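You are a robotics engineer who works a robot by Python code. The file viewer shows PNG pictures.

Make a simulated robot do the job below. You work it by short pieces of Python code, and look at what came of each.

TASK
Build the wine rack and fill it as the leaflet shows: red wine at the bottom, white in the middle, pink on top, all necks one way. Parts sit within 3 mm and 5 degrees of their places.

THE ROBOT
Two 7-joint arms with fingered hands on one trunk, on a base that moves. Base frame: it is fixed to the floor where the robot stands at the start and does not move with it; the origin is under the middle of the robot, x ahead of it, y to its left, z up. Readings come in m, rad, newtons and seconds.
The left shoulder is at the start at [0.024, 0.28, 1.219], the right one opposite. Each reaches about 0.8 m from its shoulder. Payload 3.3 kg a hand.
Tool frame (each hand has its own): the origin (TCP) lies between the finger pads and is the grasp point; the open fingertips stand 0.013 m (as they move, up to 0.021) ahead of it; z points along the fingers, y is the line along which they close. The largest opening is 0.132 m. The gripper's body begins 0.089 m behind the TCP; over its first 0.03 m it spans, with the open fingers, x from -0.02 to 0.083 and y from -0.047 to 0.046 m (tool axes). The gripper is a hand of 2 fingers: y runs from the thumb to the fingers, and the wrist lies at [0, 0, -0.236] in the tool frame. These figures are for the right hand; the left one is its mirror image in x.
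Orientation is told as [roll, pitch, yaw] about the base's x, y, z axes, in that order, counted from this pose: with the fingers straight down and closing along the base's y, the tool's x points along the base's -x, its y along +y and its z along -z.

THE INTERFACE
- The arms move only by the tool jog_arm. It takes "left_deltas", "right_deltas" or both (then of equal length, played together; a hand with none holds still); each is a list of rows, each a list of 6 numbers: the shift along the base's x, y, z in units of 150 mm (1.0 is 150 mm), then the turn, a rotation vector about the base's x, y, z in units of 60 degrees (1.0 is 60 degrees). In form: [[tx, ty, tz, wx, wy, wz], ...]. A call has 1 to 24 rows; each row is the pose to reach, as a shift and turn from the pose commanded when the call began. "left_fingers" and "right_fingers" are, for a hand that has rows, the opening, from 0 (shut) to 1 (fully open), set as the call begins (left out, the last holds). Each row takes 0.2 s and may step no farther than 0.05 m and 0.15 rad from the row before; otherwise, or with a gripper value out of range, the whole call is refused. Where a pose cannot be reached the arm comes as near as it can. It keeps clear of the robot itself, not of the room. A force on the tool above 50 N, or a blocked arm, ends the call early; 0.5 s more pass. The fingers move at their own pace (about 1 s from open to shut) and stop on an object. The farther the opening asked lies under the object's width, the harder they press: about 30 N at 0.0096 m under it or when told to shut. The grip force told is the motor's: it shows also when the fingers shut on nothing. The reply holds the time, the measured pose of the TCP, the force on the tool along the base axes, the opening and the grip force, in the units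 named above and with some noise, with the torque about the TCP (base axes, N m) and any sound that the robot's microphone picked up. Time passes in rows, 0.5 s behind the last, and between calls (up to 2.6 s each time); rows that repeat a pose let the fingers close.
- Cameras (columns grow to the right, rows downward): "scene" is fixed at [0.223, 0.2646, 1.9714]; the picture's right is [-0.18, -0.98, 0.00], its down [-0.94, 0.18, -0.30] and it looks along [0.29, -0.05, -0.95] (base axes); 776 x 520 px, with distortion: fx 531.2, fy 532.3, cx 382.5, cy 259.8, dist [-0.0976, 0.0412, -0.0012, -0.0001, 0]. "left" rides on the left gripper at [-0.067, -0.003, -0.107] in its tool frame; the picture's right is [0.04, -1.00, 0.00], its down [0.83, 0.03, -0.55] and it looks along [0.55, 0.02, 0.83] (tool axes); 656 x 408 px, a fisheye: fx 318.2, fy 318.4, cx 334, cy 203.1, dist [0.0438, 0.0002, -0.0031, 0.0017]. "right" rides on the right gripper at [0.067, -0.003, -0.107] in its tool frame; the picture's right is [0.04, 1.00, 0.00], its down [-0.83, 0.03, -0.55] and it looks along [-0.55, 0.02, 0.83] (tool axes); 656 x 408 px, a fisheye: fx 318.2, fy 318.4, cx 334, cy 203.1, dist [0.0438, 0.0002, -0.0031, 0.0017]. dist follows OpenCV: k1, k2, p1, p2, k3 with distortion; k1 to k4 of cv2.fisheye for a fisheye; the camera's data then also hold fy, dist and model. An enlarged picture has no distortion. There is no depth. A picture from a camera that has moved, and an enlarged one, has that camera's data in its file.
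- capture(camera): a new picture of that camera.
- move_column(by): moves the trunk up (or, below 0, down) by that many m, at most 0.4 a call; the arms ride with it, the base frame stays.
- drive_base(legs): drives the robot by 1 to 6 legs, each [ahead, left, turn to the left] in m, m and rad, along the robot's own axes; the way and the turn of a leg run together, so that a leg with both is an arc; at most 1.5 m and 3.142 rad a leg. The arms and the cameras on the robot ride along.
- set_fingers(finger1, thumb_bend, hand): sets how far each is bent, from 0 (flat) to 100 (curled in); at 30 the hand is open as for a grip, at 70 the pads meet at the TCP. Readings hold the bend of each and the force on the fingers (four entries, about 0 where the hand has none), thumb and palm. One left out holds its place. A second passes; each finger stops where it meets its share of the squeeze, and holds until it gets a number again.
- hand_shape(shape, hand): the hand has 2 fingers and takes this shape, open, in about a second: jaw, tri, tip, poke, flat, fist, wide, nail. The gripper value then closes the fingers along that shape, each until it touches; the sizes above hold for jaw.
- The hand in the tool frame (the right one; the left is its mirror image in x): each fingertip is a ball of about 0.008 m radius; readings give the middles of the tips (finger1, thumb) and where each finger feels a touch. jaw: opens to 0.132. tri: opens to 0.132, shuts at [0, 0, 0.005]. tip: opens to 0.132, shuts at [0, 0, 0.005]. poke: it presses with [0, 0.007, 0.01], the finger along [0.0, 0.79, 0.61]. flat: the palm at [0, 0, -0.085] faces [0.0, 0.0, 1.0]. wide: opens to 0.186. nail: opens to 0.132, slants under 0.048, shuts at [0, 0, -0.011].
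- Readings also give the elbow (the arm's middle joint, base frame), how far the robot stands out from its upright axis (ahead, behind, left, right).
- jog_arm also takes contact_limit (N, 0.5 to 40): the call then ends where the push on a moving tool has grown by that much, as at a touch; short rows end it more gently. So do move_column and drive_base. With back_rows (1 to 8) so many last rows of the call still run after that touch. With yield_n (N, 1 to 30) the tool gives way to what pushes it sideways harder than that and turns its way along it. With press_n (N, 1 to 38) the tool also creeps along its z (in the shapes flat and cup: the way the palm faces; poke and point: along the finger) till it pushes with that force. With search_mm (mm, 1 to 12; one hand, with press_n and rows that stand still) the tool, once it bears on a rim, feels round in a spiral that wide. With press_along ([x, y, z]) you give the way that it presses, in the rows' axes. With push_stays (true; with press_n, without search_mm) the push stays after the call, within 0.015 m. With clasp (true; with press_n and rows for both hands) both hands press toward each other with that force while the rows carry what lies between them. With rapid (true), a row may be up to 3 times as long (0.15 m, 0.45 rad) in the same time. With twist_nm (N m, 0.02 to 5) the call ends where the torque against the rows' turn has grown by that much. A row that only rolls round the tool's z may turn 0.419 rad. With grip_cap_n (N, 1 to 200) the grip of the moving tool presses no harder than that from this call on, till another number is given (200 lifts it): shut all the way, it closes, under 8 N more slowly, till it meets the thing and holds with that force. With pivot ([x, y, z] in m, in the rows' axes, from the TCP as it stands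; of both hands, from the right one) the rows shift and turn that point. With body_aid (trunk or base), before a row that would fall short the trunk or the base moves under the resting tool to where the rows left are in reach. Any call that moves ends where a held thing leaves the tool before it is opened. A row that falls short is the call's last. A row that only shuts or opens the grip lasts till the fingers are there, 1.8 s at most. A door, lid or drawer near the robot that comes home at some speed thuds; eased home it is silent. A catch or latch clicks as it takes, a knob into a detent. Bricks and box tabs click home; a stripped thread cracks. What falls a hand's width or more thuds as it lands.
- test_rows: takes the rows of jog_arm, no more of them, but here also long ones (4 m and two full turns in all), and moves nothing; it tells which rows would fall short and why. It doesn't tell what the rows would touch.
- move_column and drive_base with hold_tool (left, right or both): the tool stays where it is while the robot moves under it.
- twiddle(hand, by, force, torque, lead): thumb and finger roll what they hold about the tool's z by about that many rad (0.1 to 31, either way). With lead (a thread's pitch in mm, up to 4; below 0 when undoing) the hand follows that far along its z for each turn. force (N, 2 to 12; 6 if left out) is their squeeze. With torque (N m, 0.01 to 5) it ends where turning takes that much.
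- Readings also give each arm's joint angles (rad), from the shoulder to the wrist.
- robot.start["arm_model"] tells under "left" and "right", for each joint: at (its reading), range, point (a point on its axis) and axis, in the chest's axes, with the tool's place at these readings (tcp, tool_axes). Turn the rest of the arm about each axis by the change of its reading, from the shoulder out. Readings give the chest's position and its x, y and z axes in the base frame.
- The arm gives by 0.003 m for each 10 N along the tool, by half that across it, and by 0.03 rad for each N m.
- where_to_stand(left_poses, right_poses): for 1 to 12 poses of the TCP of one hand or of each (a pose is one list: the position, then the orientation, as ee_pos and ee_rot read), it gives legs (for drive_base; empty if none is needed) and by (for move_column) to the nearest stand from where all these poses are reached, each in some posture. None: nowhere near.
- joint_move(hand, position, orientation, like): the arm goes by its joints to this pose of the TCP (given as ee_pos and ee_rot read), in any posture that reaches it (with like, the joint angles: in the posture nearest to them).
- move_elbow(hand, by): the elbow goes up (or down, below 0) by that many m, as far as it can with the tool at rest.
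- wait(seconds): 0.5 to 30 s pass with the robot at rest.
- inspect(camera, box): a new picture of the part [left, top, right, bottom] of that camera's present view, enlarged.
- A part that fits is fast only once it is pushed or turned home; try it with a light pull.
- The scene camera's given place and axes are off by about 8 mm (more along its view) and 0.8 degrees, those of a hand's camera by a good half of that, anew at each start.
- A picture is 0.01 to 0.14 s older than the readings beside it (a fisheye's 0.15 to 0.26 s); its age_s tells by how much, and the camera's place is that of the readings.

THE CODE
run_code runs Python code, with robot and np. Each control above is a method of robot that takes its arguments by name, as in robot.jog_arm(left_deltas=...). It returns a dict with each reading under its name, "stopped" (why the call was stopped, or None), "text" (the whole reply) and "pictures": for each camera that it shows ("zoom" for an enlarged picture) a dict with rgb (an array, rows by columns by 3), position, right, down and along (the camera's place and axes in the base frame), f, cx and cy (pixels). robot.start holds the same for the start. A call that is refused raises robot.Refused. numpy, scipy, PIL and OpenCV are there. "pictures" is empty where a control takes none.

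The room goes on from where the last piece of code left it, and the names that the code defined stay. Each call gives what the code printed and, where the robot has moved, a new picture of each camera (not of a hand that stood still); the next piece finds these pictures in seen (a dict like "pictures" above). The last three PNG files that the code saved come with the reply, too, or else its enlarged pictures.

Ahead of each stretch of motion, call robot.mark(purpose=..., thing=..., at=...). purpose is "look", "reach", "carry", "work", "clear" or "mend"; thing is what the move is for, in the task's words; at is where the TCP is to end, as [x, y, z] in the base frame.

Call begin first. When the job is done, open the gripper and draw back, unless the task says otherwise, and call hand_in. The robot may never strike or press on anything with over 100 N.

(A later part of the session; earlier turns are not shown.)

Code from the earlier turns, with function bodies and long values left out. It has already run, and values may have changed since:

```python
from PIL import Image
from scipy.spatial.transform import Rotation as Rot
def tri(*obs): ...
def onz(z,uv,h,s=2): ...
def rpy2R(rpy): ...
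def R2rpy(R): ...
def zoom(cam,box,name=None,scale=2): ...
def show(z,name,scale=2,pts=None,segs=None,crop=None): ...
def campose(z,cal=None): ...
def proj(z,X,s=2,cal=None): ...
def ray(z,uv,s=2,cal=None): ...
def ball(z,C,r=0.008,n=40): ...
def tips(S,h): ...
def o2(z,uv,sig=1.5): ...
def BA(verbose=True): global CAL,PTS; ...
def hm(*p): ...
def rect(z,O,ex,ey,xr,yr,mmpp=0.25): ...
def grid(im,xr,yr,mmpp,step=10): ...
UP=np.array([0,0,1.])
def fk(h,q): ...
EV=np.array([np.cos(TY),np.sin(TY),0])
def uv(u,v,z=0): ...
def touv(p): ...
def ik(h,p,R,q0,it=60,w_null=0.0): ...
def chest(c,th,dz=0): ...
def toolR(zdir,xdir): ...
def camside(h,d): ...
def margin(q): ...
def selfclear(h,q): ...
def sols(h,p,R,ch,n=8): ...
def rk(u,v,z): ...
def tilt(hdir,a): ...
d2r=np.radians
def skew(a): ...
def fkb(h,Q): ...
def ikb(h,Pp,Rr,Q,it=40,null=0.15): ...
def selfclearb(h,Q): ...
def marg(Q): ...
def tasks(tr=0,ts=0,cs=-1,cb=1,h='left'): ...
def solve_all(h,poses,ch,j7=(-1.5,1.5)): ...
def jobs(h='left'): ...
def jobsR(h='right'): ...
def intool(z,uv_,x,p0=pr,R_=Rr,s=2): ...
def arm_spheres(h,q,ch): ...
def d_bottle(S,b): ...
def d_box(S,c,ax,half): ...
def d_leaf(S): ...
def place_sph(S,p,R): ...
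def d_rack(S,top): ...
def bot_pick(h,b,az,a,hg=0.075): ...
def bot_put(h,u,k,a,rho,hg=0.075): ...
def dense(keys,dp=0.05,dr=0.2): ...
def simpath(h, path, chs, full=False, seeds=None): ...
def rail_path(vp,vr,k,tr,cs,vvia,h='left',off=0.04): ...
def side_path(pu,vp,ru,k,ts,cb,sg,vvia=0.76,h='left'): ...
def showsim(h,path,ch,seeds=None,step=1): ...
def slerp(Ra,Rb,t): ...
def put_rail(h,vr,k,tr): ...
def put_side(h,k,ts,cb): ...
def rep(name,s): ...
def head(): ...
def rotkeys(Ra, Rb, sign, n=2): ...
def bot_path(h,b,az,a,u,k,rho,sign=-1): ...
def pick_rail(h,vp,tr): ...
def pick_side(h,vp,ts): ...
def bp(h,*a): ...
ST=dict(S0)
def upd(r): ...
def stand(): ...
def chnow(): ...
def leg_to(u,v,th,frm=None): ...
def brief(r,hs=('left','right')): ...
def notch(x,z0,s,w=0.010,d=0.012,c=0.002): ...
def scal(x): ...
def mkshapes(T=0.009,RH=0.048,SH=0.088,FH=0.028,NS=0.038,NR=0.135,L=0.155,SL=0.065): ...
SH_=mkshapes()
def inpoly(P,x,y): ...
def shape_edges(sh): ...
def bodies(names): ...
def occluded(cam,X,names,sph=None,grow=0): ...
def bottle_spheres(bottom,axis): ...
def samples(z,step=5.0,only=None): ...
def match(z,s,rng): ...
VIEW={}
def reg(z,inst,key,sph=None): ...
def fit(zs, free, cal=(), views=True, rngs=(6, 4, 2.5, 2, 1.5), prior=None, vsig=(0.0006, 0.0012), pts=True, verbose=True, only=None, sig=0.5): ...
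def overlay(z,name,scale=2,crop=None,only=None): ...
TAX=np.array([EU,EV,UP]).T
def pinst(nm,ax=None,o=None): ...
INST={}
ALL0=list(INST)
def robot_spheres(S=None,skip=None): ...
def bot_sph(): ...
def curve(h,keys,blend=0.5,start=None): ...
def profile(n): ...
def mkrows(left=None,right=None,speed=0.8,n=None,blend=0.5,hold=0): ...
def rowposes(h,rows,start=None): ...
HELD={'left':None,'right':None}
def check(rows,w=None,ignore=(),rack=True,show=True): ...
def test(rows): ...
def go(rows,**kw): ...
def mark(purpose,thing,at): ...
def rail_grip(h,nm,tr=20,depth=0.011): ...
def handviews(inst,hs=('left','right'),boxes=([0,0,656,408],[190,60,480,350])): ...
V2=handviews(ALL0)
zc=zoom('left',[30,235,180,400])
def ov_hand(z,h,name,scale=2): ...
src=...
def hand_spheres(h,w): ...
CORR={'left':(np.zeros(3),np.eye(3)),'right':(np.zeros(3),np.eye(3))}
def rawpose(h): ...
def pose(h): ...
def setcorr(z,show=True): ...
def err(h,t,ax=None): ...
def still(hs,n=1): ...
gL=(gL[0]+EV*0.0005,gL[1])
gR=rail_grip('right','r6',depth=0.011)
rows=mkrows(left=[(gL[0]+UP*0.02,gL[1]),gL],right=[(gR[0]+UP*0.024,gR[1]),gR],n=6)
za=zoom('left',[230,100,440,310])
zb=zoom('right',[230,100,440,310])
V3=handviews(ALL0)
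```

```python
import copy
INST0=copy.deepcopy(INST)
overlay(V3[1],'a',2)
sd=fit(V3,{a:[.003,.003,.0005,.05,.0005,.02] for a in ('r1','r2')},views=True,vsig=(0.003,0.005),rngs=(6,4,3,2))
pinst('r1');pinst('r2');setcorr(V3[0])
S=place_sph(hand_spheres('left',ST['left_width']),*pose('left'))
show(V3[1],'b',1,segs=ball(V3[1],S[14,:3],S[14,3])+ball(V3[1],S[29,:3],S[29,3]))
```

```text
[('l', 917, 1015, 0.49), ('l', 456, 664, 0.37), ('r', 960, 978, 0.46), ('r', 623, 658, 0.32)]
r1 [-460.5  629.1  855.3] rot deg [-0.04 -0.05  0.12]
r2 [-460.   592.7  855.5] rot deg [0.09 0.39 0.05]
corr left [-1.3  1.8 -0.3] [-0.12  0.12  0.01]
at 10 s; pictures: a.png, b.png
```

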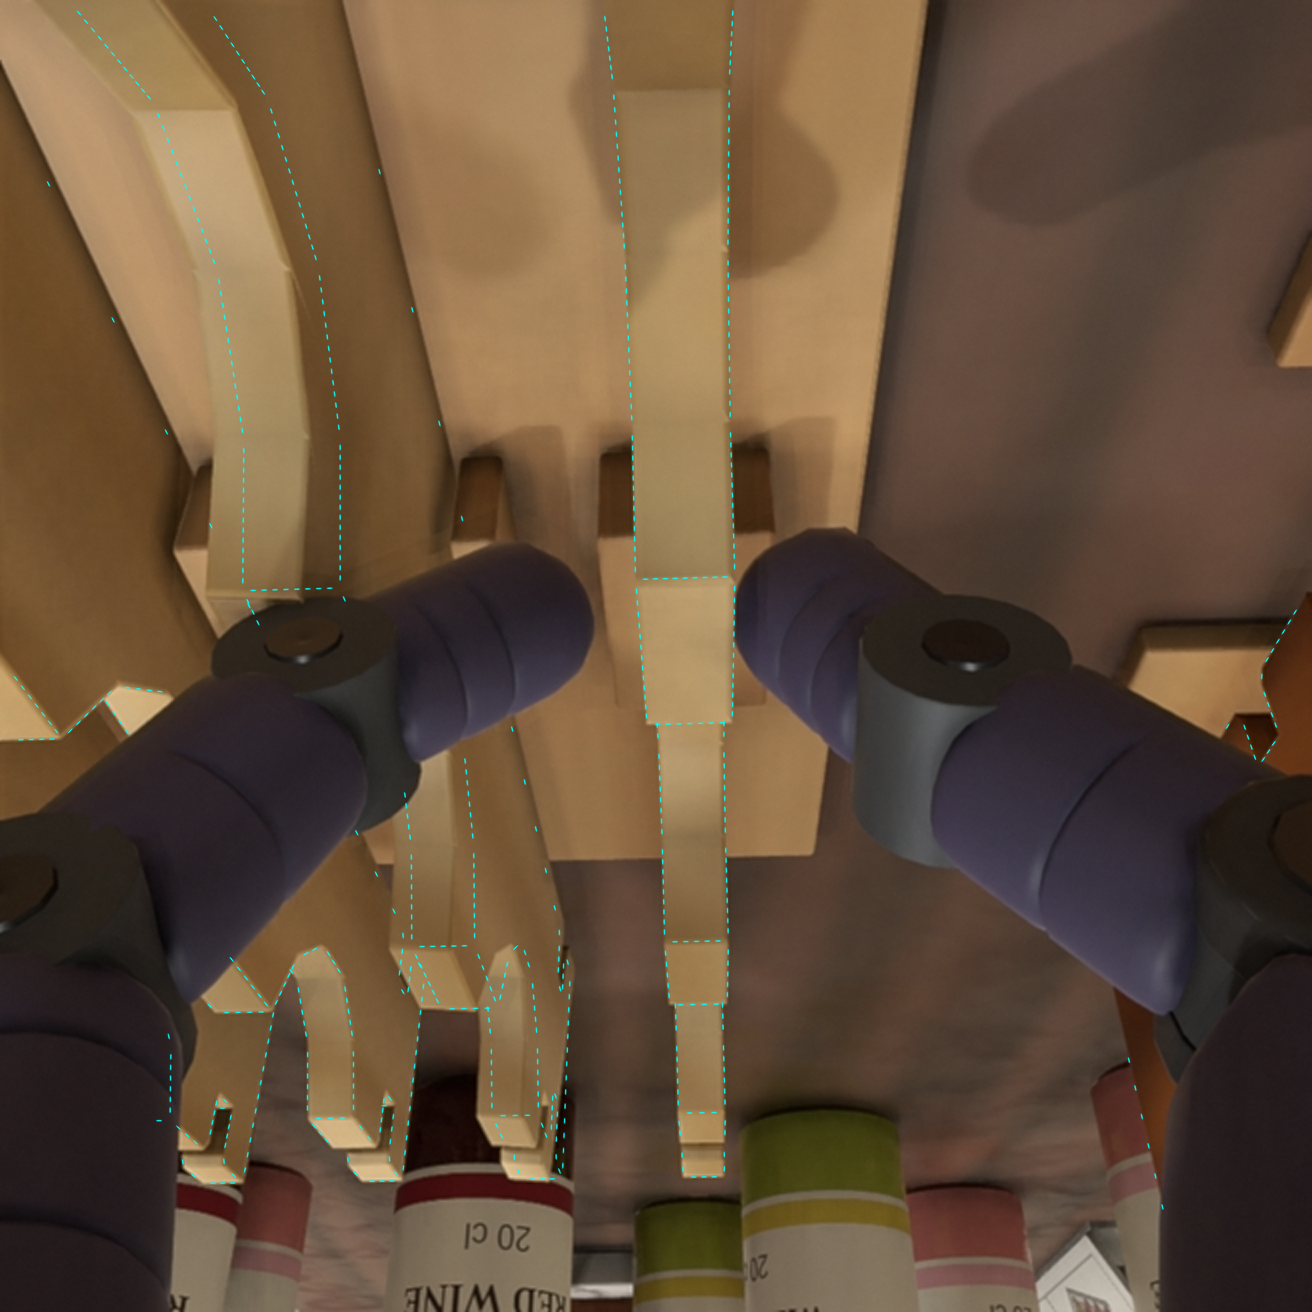

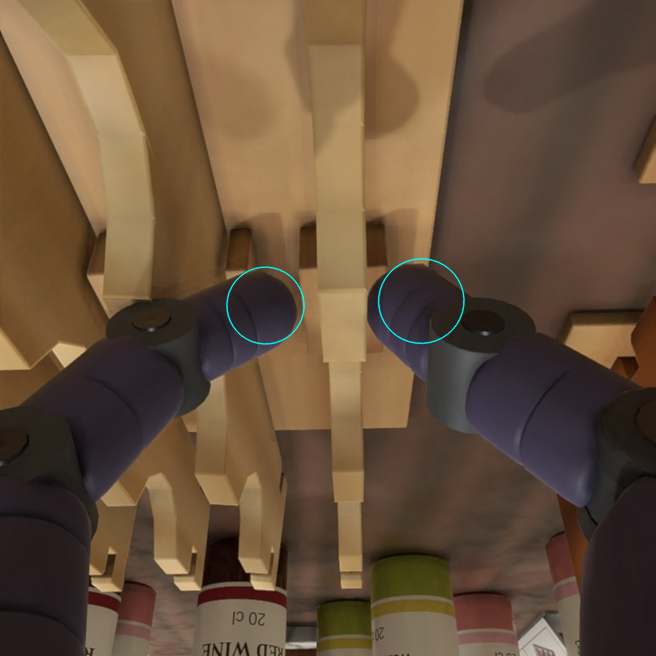

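```python
INST.update(copy.deepcopy(INST0))
def shift(h,d,R=None):
    p,R0_=pose(h);return [(p+d,R0_ if R is None else R)]
rows=mkrows(left=shift('left',uv(0.0005,0.0026,-0.0027)),right=shift('right',uv(0,-0.0006,-0.0012)),n=2)
r=go(rows)
r=go(still(('left','right'),2),left_fingers=0,right_fingers=0)
for h in ('left','right'): print(ST[h+'_fingertips'],ST[h+'_finger forces'],ST[h+'_bend'])
za=zoom('left',[230,100,440,310]);zb=zoom('right',[230,100,440,310])
Image.fromarray(np.hstack([za['rgb'],zb['rgb']])).save('a.png')
```

```text
t 10.7 stopped None stand (np.float64(-0.3999), np.float64(0.136), np.float64(0.31)) chest z 1.2156 []
  left uvz [-0.5033  0.6313  0.855 ] F [1.1, 0.4, 5.2] T [-0.03, 0.17, 0.0] w 0.014 grip 0.1 q [ 1.57  0.2  -1.92  1.02 -0.97  0.39 -0.64]
  right uvz [-0.4178  0.4486  0.8477] F [0.1, 0.2, 0.4] T [-0.01, 0.03, 0.0] w 0.0148 grip 0.0 q [ 1.76 -0.02 -2.14  1.8  -0.63 -0.04  0.21]
  >> ["left joints allow a turn about the tool's z of: [2.793, -4.189]", "right joints allow a turn about the tool's z of: [3.142, -2.618]"]
t 11.8 stopped None stand (np.float64(-0.3999), np.float64(0.136), np.float64(0.31)) chest z 1.2156 []
  left uvz [-0.5034  0.6309  0.855 ] F [0.5, 0.5, 6.2] T [-0.02, 0.17, -0.06] w 0.0074 grip 29.6 q [ 1.57  0.2  -1.92  1.02 -0.97  0.39 -0.64]
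  right uvz [-0.4178  0.4486  0.8475] F [-0.2, -0.1, 0.1] T [0.01, -0.03, 0.04] w 0.0066 grip 30.0 q [ 1.76 -0.02 -2.14  1.8  -0.63 -0.04  0.21]
  >> ["left joints allow a turn about the tool's z of: [2.793, -4.189]", "right joints allow a turn about the tool's z of: [3.142, -2.618]"]
[[0.0, 0.0106, 0.0043], [-0.0002, -0.0091, 0.0037]] [32.9, 0.1, 0.1, 0.1, 26.7, 0.0] [70.0, 68.0]
[[-0.0002, 0.0083, 0.0047], [0.0001, -0.0088, 0.0035]] [26.8, 0.0, 0.1, 0.1, 26.7, 0.0] [70.0, 68.0]
at 12 s; pictures: scene, right, left, a.png
```

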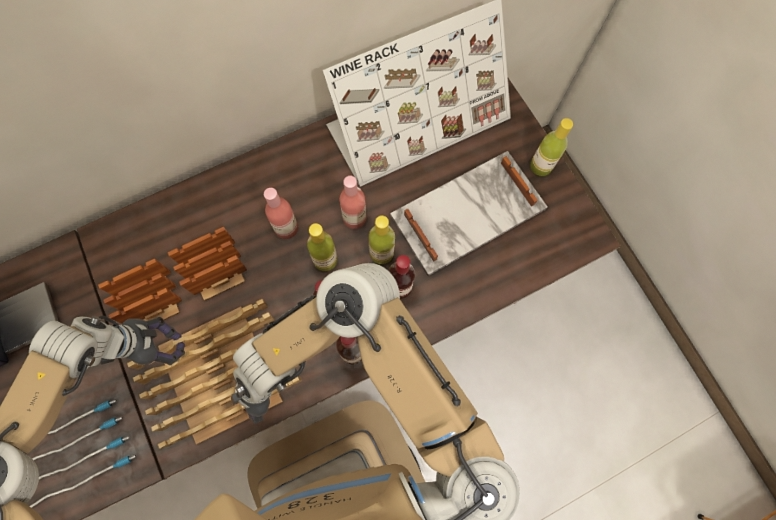

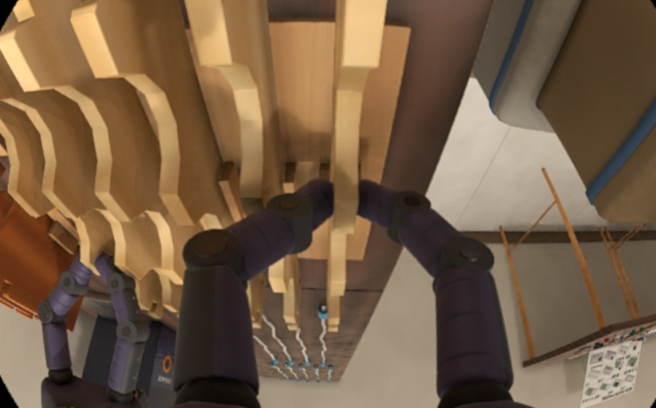

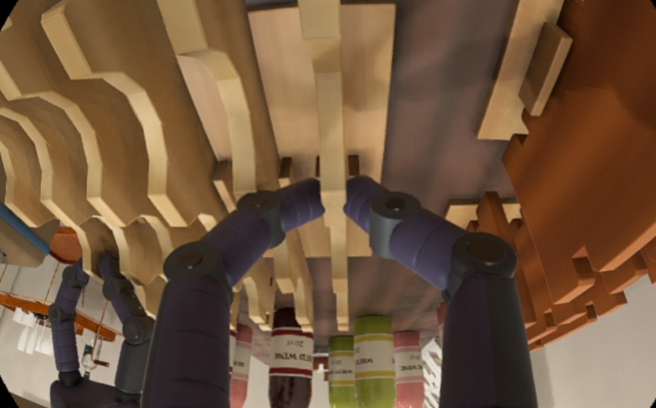

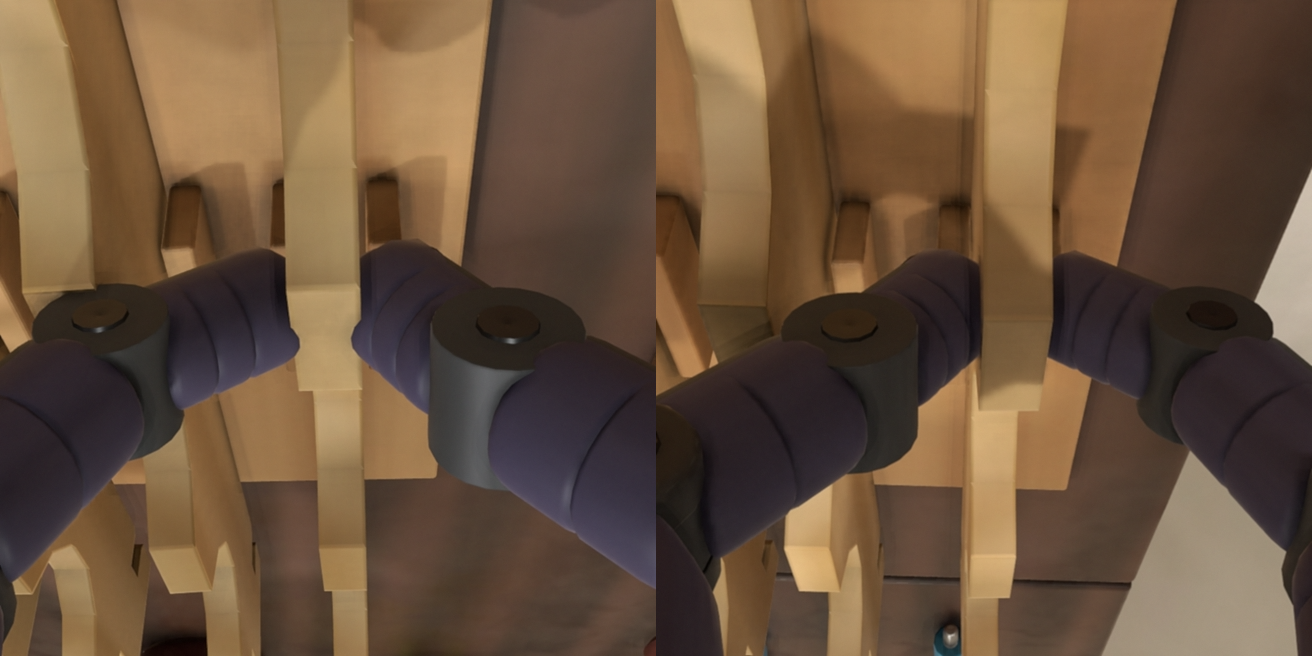

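```python
mark('carry','first two rails',rk(-0.04,0.038,0.865))
rows=mkrows(left=shift('left',UP*0.021),right=shift('right',UP*0.0265),n=4)
r=go(rows)
for h in ('left','right'): print(ST[h+'_fingertips'],ST[h+'_finger forces'],ST[h+'_bend'])
INST['A']=['rail',INST['r1'][1]+UP*0.0195,INST['r1'][2].copy()];INST['B']=['rail',INST['r6'][1]+UP*0.0265,INST['r6'][2].copy()]
STOCK=[a for a in ALL0 if a not in('r1','r6')]
def newviews(inst,hs=('left','right'),boxes=([0,0,656,408],[190,60,480,350])):
    V=handviews(inst,hs,boxes)
    for z in V:
        h=z['cam'];rv=Rot.from_matrix(CORR[h][1]).as_rotvec();p,_=rawpose(h);c=np.array(z['position'])
        VIEW[z['key']][:]=np.r_[CORR[h][0]-np.cross(rv,p-c),rv]
    return V
V4=newviews(STOCK+['A','B'])
FH=[.004,.004,.004,.04,.04,.03]
sd=fit(V4,{'A':FH,'B':FH},views=True,vsig=(0.003,0.005),rngs=(10,8,6,4,3,2))
pinst('A');pinst('B');setcorr(V4[0]);setcorr(V4[2]);print(sd['i','A'],sd['i','B'])
Image.fromarray(np.hstack([overlay(V4[0],None,1),overlay(V4[2],None,1)])).save('a.png')
Image.fromarray(np.hstack([overlay(V4[1],None,1),overlay(V4[3],None,1)])).save('b.png')
```

```text
t 13.1 stopped None stand (np.float64(-0.3999), np.float64(0.136), np.float64(0.31)) chest z 1.2155 []
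  left uvz [-0.5032  0.6316  0.8732] F [-0.6, 0.5, 0.2] T [0.01, 0.01, 0.02] w 0.0074 grip 29.3 q [ 1.61  0.22 -1.9   1.06 -1.    0.39 -0.61]
  right uvz [-0.4185  0.4484  0.8753] F [-0.3, -0.1, -1.0] T [-0.06, 0.0, -0.02] w 0.0066 grip 30.3 q [ 1.82 -0.   -2.09  1.84 -0.67 -0.    0.25]
  >> ["left joints allow a turn about the tool's z of: [2.793, -4.014]", "right joints allow a turn about the tool's z of: [2.967, -2.967]"]
[[0.0, 0.0106, 0.0043], [-0.0002, -0.0091, 0.0037]] [20.5, 0.0, 0.1, 0.0, 20.6, 0.0] [70.0, 68.0]
[[-0.0002, 0.0083, 0.0047], [0.0001, -0.0088, 0.0035]] [26.9, 0.0, 0.1, 0.1, 26.8, 0.0] [70.0, 68.0]
[('l', 1106, 1133, 0.45), ('l', 660, 717, 0.43), ('r', 927, 982, 0.43), ('r', 625, 659, 0.38)]
A [-460.8  629.   874.7] rot deg [0.66 1.45 0.46]
B [-460.4  448.4  881.5] rot deg [ 2.13 -2.48 -0.32]
corr left [-0.6  0.6 -0.3] [ 0.1   0.13 -0.04]
corr right [ 1.1 -0.1 -1.3] [0.12 0.07 0.03]
[0.     0.0001 0.0001 0.0015 0.0014 0.0003] [0.     0.0001 0.0001 0.0009 0.0019 0.0004]
at 13 s; pictures: scene, right, left, a.png, b.png
```

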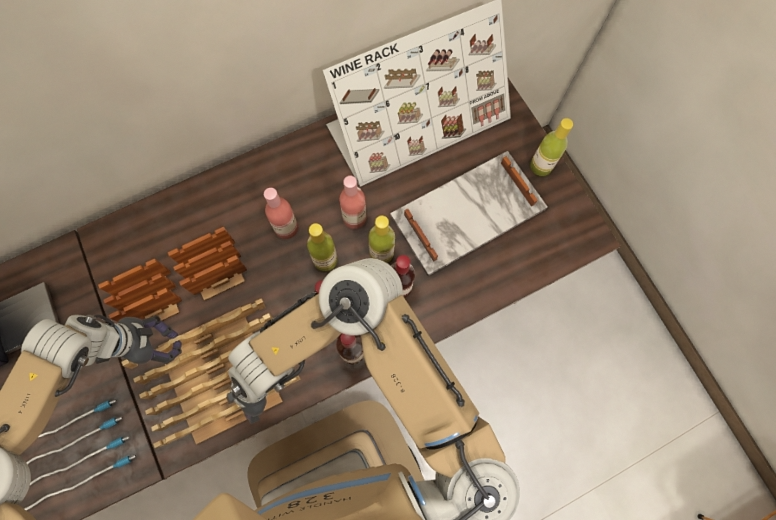

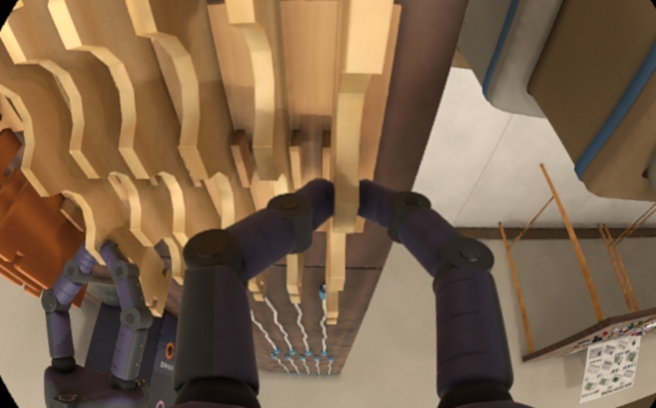

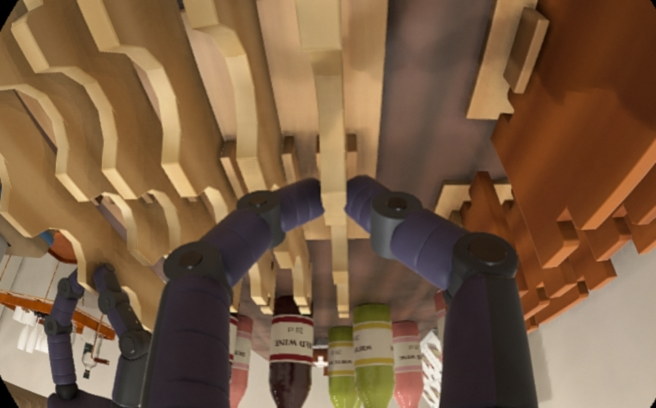

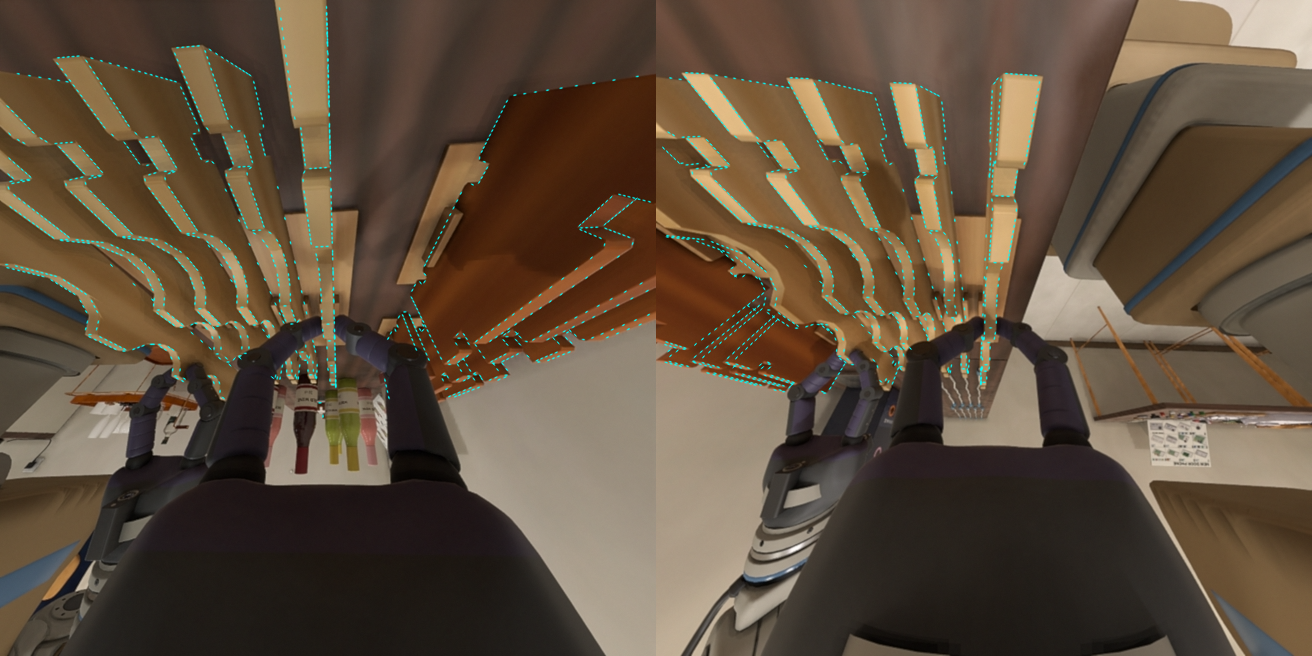

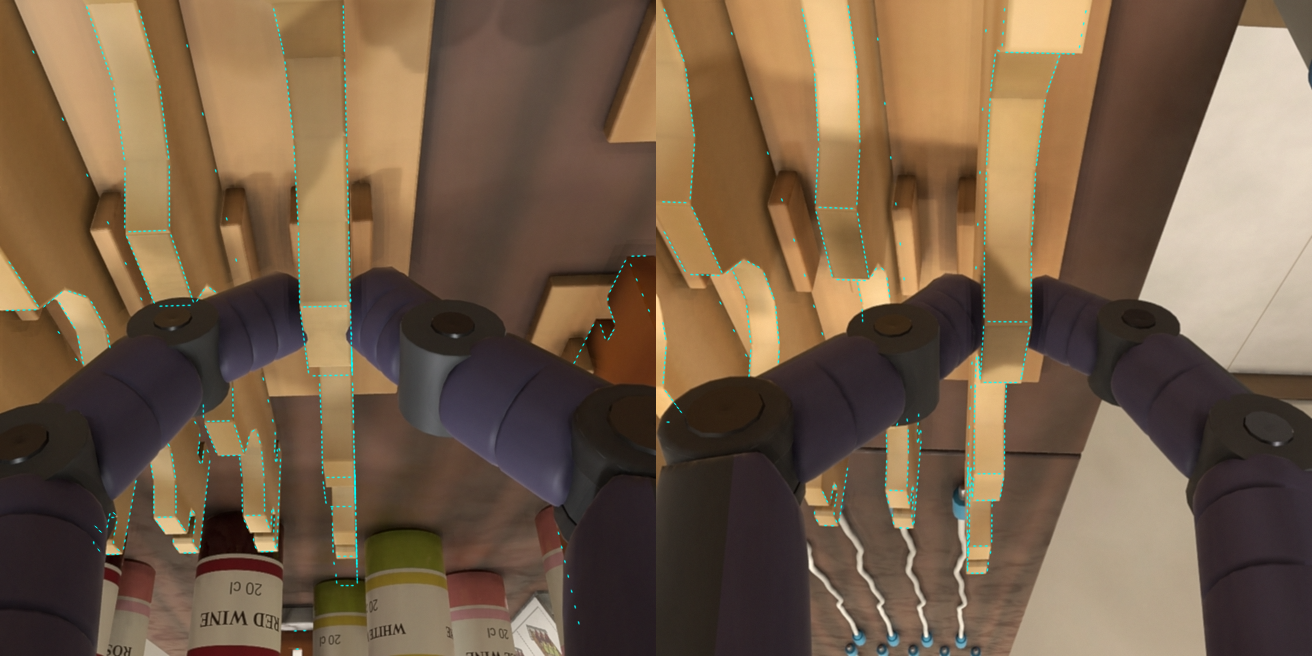

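```python
def score(zs,only):
    tot=0;n=0
    for z in zs:
        s=samples(z,only=only)
        if s is None: continue
        N,d,ok,w=match(z,s,2.0);tot+=(ok*w*np.exp(-0.5*(d/0.8)**2)).sum();n+=len(d)
    return tot/max(n,1)
def pitch_scan(nm,h,zs,angs):
    k,p0,R0_=copy.deepcopy(INST[nm]);p,R=pose(h);c=p+0.004*R[:,2];out=[]
    for a in angs:
        Q=Rot.from_rotvec(R0_[:,1]*d2r(a)).as_matrix();INST[nm]=[k,c+Q@(p0-c),Q@R0_];out.append(score(zs,[nm]))
    a=angs[int(np.argmax(out))];Q=Rot.from_rotvec(R0_[:,1]*d2r(a)).as_matrix();INST[nm]=[k,c+Q@(p0-c),Q@R0_];print('scan',a,np.round(out,2))
pitch_scan('A','left',V4,np.arange(-1,8,0.5))
sd=fit(V4,{'A':FH,'B':FH},views=True,vsig=(0.003,0.005),rngs=(6,4,3,2))
pinst('A');pinst('B')
for nm in 'AB':
    k,p,R=INST[nm];print(nm,[touv(p+R@[x,0,-0.048]).round(4) for x in (-0.155,-0.1,0.1,0.155)])
Image.fromarray(np.hstack([overlay(V4[1],None,1),overlay(V4[3],None,1)])).save('b.png')
```

```text
scan 3.5 [0.54 0.57 0.59 0.6  0.62 0.63 0.64 0.64 0.62 0.67 0.61 0.57 0.54 0.52 0.5  0.48 0.48 0.47]
[('l', 1110, 1127, 0.42), ('l', 676, 707, 0.37), ('r', 970, 997, 0.36), ('r', 629, 659, 0.33)]
A [-460.9  629.   871.5] rot deg [0.76 4.55 0.47]
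B [-460.4  448.4  881.6] rot deg [ 3.2  -2.43 -0.5 ]
A [array([-0.6192,  0.6283,  0.8359]), array([-0.5644,  0.6288,  0.8316]), array([-0.365 ,  0.6304,  0.8157]), array([-0.3102,  0.6309,  0.8113])]
B [array([-0.6132,  0.4524,  0.8272]), array([-0.5582,  0.4519,  0.8295]), array([-0.3584,  0.4502,  0.838 ]), array([-0.3035,  0.4497,  0.8403])]
at 13 s; pictures: b.png
```

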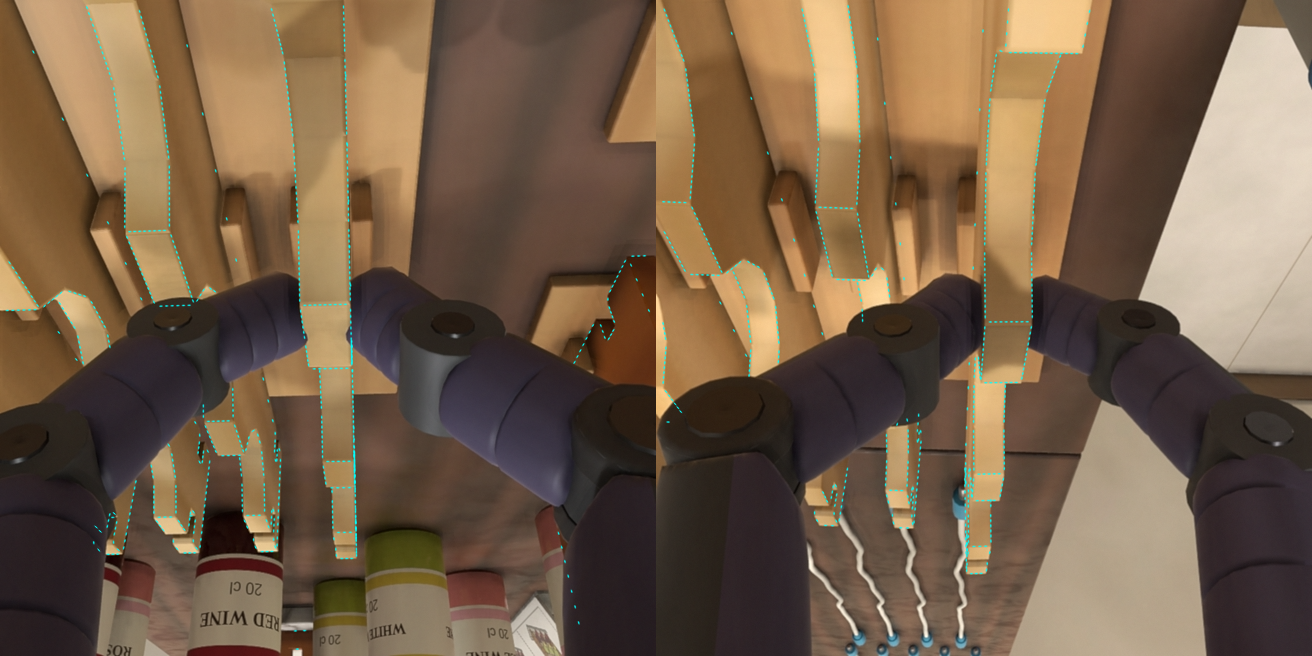

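```python
r=upd(robot.wait(seconds=1.5));brief(r)
V5=newviews(STOCK+['A','B'])
pitch_scan('A','left',V5,np.arange(-1,5,0.5));pitch_scan('B','right',V5,np.arange(-5,1,0.5))
sd=fit(V5,{'A':FH,'B':FH},views=True,vsig=(0.003,0.005),rngs=(6,4,3,2))
pinst('A');pinst('B')
def tiny(): Image.new('RGB',(8,8)).save('tiny.png')
tiny()
```

```text
t 14.6 stopped None stand (np.float64(-0.3999), np.float64(0.136), np.float64(0.31)) chest z 1.2155 []
  left uvz [-0.5024  0.6307  0.8734] F [0.1, -0.2, -1.1] T [0.03, 0.02, 0.03] w 0.0072 grip 30.0 q [ 1.61  0.22 -1.9   1.06 -1.    0.39 -0.62]
  right uvz [-0.4194  0.4481  0.8746] F [-0.5, 0.2, -1.2] T [-0.04, 0.0, -0.02] w 0.0066 grip 30.1 q [ 1.82 -0.   -2.09  1.84 -0.67 -0.    0.25]
scan 0.0 [0.53 0.56 0.64 0.61 0.52 0.47 0.45 0.43 0.41 0.4  0.38 0.36]
scan 0.0 [0.31 0.32 0.34 0.36 0.38 0.41 0.45 0.48 0.53 0.63 0.63 0.51]
[('l', 1108, 1128, 0.46), ('l', 669, 706, 0.4), ('r', 979, 1002, 0.36), ('r', 626, 657, 0.33)]
A [-460.8  629.2  871.4] rot deg [0.8  4.91 0.51]
B [-460.4  448.2  881.4] rot deg [ 3.08 -2.54 -0.46]
at 15 s; pictures: scene, tiny.png
```

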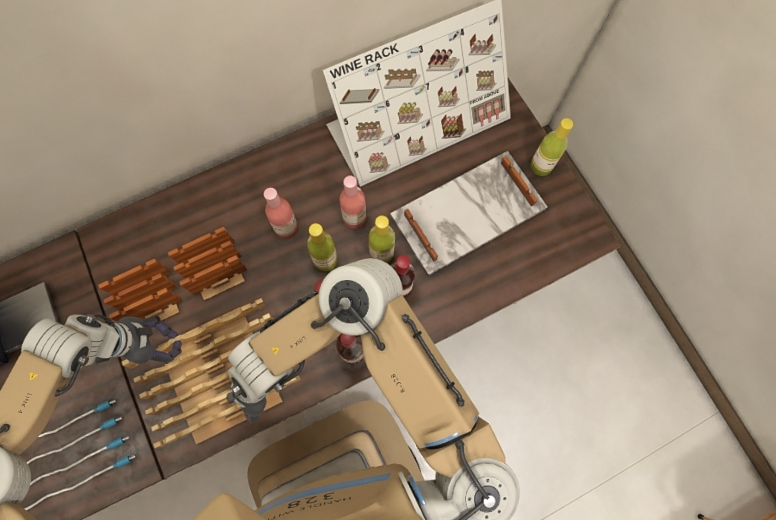

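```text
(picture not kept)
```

```python
src=r'''
GRIP={}
def setgrip(h,nm):
    p,R=pose(h);k,pp,RR=INST[nm];GRIP[h]=(nm,R.T@(pp-p),R.T@RR)
    P,T=SH_[k];xs=np.linspace(P[:,0].min()+0.005,P[:,0].max()-0.005,int(np.ptp(P[:,0])/0.02)+1);zs=np.linspace(P[:,1].min()+0.005,-0.005,4)
    L=np.array([[x,0,z] for x in xs for z in zs]);HELD[h]=np.c_[GRIP[h][1]+L@GRIP[h][2].T,np.full(len(L),0.006)]
def hand_for(h,pp,RR):
    nm,t,Rr=GRIP[h];R=RR@Rr.T;return pp-R@t,R
def predict(h):
    nm,t,Rr=GRIP[h];p,R=pose(h);INST[nm][1]=p+R@t;INST[nm][2]=R@Rr
def tiny(): Image.new('RGB',(8,8)).save('tiny.png')
'''
open('lib4.py','w').write(src);exec(src)
setcorr(V5[0]);setcorr(V5[2]);setgrip('left','A');setgrip('right','B')
RC=INST['base'][1]*[1,1,0];ZF=INST['base'][1][2];RAX=INST['base'][2].copy();RU=RAX[:,0];RV=RAX[:,1]
KST=(0.20,0.14,0)
dK=uv(stand()[0]-KST[0],stand()[1]-KST[1])
tL=hand_for('left',rk(0,0.038,1.095)+dK,RAX);tR=hand_for('right',rk(0,-0.038,1.095)+dK,RAX)
mL=hand_for('left',INST['A'][1]+UP*0.1,TAX);mR=hand_for('right',INST['B'][1]+UP*0.09,TAX)
rows=mkrows(left=[mL,tL],right=[mR,tR],speed=0.55)
check(rows);test(rows)
r=go(rows)
predict('left');predict('right')
V6=newviews(STOCK+['A','B'])
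sd=fit(V6,{},views=True,vsig=(0.003,0.005),rngs=(6,4,3),only=STOCK);setcorr(V6[0]);setcorr(V6[2]);predict('left');predict('right')
pitch_scan('A','left',V6,np.arange(-1,8,0.5));pitch_scan('B','right',V6,np.arange(-5,1,0.5))
sd=fit(V6,{'A':FH,'B':FH},views=True,vsig=(0.003,0.005),rngs=(6,4,3,2))
pinst('A');pinst('B')
Image.fromarray(np.hstack([overlay(V6[0],None,1),overlay(V6[2],None,1)])).save('a.png')
```

```text
corr left [-0.6  0.7 -0.1] [ 0.09  0.11 -0.04]
corr right [ 1.1 -0.  -1.3] [0.04 0.08 0.03]
left 13 rows {'bottle': (0.1, 11), 'leaf': (0.342, 12), 'rack': (0.532, 12), 'heldrack': (0.35, 8), 'other': (0.03, 12), 'marg': (0.188, 12)} qend [ 2.05 -0.11 -2.19  0.64 -1.04  1.09 -0.47]
right 13 rows {'bottle': (0.064, 9), 'leaf': (0.387, 12), 'rack': (0.375, 0), 'heldrack': (0.352, 9), 'other': (0.03, 12), 'marg': (0.407, 0)} qend [ 2.19  0.1  -2.11  1.24 -0.83  0.91 -0.2 ]
test: every row is in reach
left fingertips at the last pose, as now bent (base frame): [[0.499, 0.6, 1.09], [0.517, 0.606, 1.09]]
right fingertips at the last pose, as now bent (base frame): [[0.454, 0.501, 1.084], [0.471, 0.507, 1.084]]
t 18.2 stopped None stand (np.float64(-0.3999), np.float64(0.136), np.float64(0.31)) chest z 1.2154 []
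  left uvz [-0.4393  0.6573  1.0935] F [1.1, 0.6, -1.0] T [0.03, -0.03, 0.02] w 0.0072 grip 30.3 q [ 2.03 -0.12 -2.12  0.6  -1.16  1.05 -0.56]
  right uvz [-0.3527  0.5857  1.0862] F [-1.2, -0.3, 0.1] T [-0.04, 0.01, 0.0] w 0.0067 grip 30.4 q [ 2.2   0.11 -2.11  1.27 -0.82  0.91 -0.18]
  >> ["left joints allow a turn about the tool's z of: [3.316, -1.571]", "right joints allow a turn about the tool's z of: [3.665, -3.142]"]
[('l', 657, 658, 0.22), ('l', 340, 344, 0.32), ('r', 200, 214, 0.39), ('r', 379, 411, 0.35)]
corr left [0.1 1.7 0.7] [-0.1   0.15 -0.18]
corr right [-0.7  0.5 -0. ] [ 0.02 -0.07  0.04]
scan 2.5 [0.31 0.32 0.32 0.32 0.32 0.32 0.33 0.39 0.33 0.31 0.29 0.27 0.27 0.28 0.26 0.28 0.27 0.25]
scan -4.5 [0.22 0.29 0.25 0.24 0.21 0.22 0.23 0.22 0.21 0.21 0.19 0.19]
[('l', 961, 1020, 0.27), ('l', 660, 690, 0.45), ('r', 452, 522, 0.44), ('r', 565, 705, 0.47)]
A [-395.8  659.2 1093.9] rot deg [-0.44  2.16  3.31]
B [-395.6  584.7 1093.1] rot deg [-0.77 -4.41  3.15]
at 18 s; pictures: scene, right, left, a.png
```

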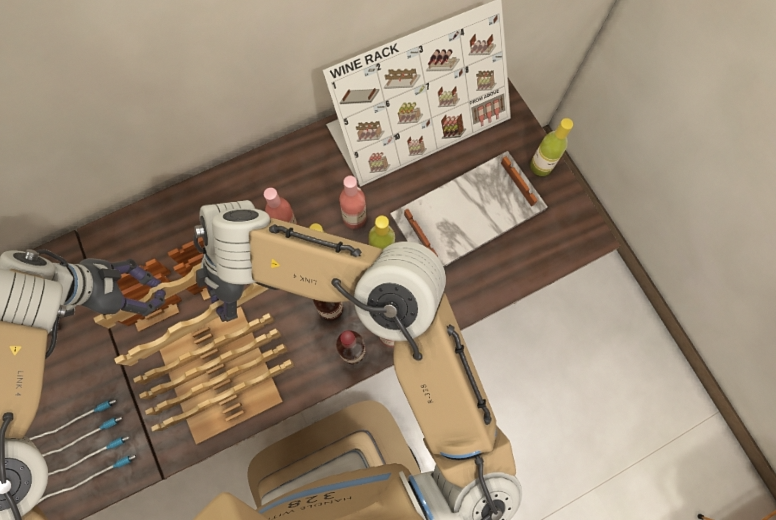

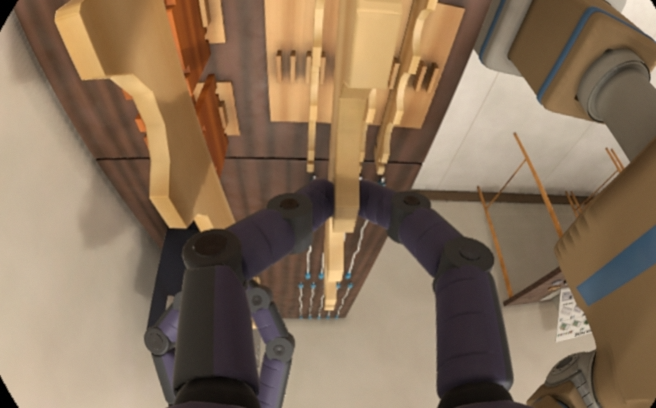

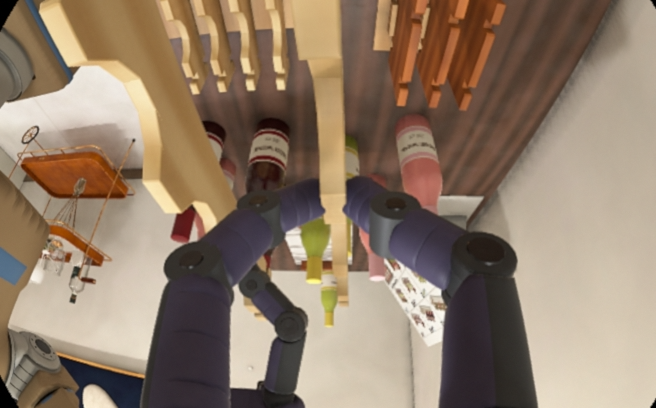

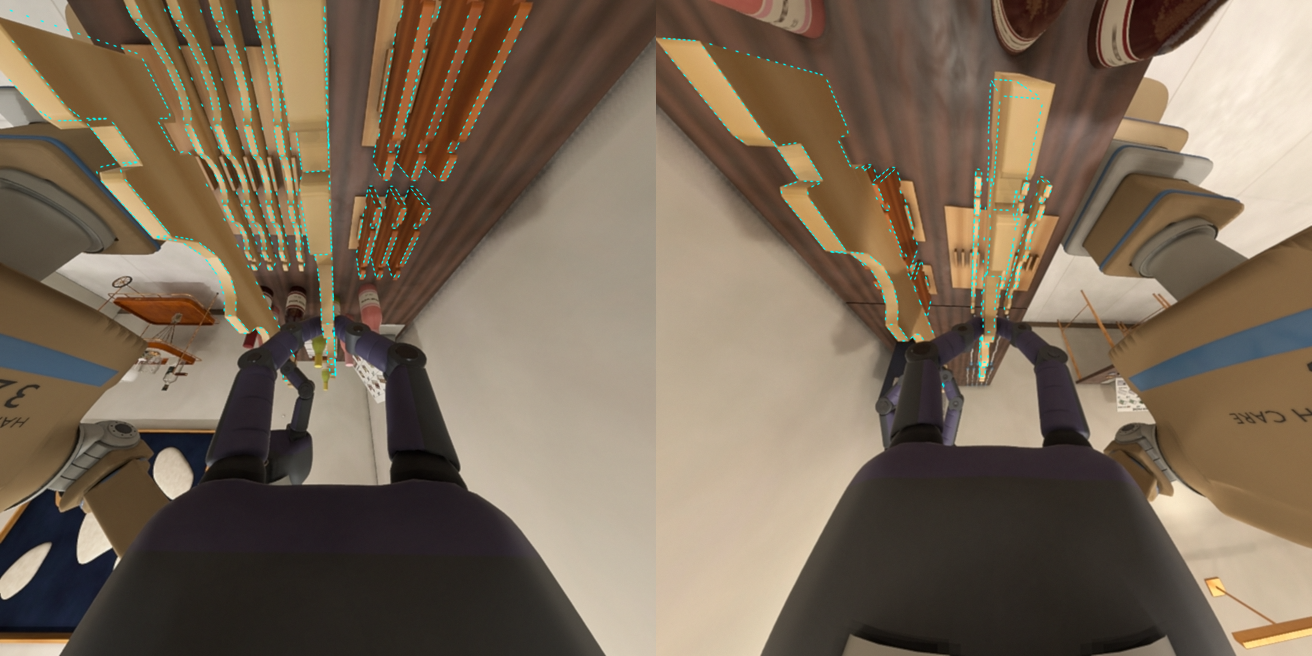

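```python
predict('right');pitch_scan('B','right',V6,np.arange(-14,-2,0.5))
sd=fit(V6,{'A':FH,'B':FH},views=True,vsig=(0.003,0.005),rngs=(6,4,3,2))
pinst('A');pinst('B')
for nm in 'AB':
    k,p,R=INST[nm];print(nm,[touv(p+R@[x,0,-0.048]).round(4) for x in (-0.155,0.155)])
for h,nm in (('left','A'),('right','B')):
    p,R=pose(h);print(h,[(INST[nm][2].T@(p+R@np.array(t)-INST[nm][1])*1000).round(1) for t in ST[h+'_fingertips']],ST[h+'_finger forces'])
Image.fromarray(np.hstack([overlay(V6[0],None,1),overlay(V6[2],None,1)])).save('a.png')
```

```text
scan -4.5 [0.15 0.16 0.18 0.16 0.16 0.16 0.17 0.18 0.19 0.18 0.17 0.17 0.19 0.19 0.2  0.2  0.21 0.22 0.23 0.29 0.25 0.23 0.19 0.19]
[('l', 961, 1020, 0.27), ('l', 660, 689, 0.41), ('r', 484, 517, 0.41), ('r', 588, 690, 0.49)]
A [-395.9  659.3 1094.1] rot deg [-0.17  2.23  3.25]
B [-395.5  584.1 1093.1] rot deg [-0.22 -4.36  2.93]
A [array([-0.5524,  0.6502,  1.0522]), array([-0.2431,  0.6678,  1.0401])]
B [array([-0.5462,  0.5762,  1.0334]), array([-0.2375,  0.592 ,  1.057 ])]
left [array([-40.9,  -9.1,  -5.2]), array([-41.1,  10.6,  -5. ])] [26.7, 0.0, 0.0, 0.1, 26.7, 0.0]
right [array([ 38.3,  -8.5, -12.4]), array([ 38.8,   8.7, -12.3])] [26.6, 0.1, 0.0, 0.1, 26.6, 0.0]
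at 18 s; pictures: a.png
```

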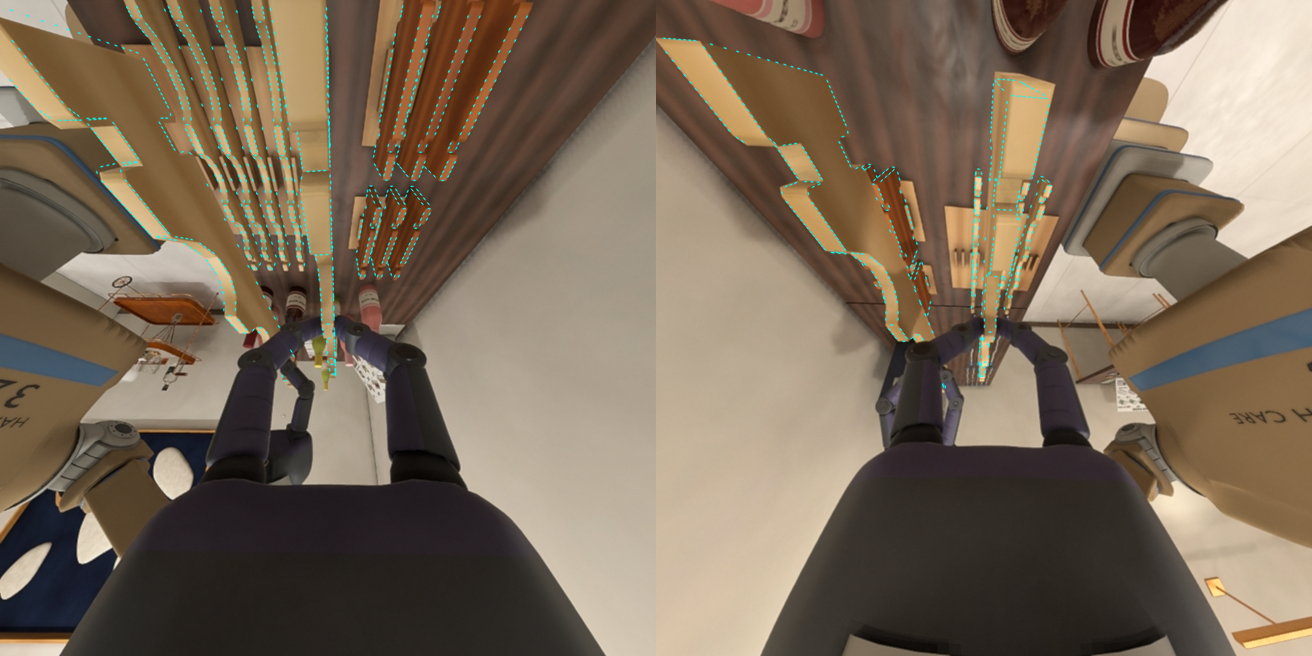

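```python
setgrip('left','A');setgrip('right','B')
r=upd(robot.move_column(by=0.04));brief(r)
L=leg_to(*KST);print(L)
r=upd(robot.drive_base(legs=[L]));brief(r)
predict('left');predict('right')
V7=newviews(STOCK+['A','B'])
zs7=reg(zoom('scene',[380,120,580,290]),STOCK+['A','B'],'s',np.vstack([robot_spheres(),bot_sph()]))
Image.fromarray(np.hstack([overlay(V7[0],None,1),overlay(V7[2],None,1)])).save('a.png')
Image.fromarray(np.hstack([overlay(V7[1],None,1),overlay(V7[3],None,1)])).save('b.png')
```

```text
t 19.3 stopped None stand (np.float64(-0.3999), np.float64(0.136), np.float64(0.31)) chest z 1.2552 []
  left uvz [-0.4377  0.6596  1.1333] F [-0.5, 0.1, -0.5] T [0.01, 0.04, -0.02] w 0.0072 grip 29.3 q [ 2.08 -0.05 -2.21  0.8  -0.88  1.06 -0.3 ]
  right uvz [-0.3532  0.5869  1.1262] F [0.1, -0.1, -0.6] T [0.0, 0.0, 0.01] w 0.0067 grip 29.4 q [ 2.14  0.11 -2.    1.2  -1.    0.87 -0.3 ]
[0.005640532434061776, -0.5998891649606842, 0.005488668075075698]
t 22.8 stopped None stand (np.float64(0.2053), np.float64(0.1404), np.float64(0.2)) chest z 1.2556 []
  left uvz [0.162  0.6618 1.1338] F [-0.3, 0.3, -1.0] T [0.05, 0.0, -0.01] w 0.0073 grip 30.2 q [ 2.09 -0.05 -2.21  0.8  -0.88  1.05 -0.3 ]
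  right uvz [0.2461 0.5899 1.1273] F [-0.3, -0.1, -0.6] T [-0.02, 0.0, 0.0] w 0.0067 grip 30.3 q [ 2.14  0.11 -2.    1.2  -1.    0.87 -0.3 ]
at 23 s; pictures: scene, right, left, a.png, b.png
```

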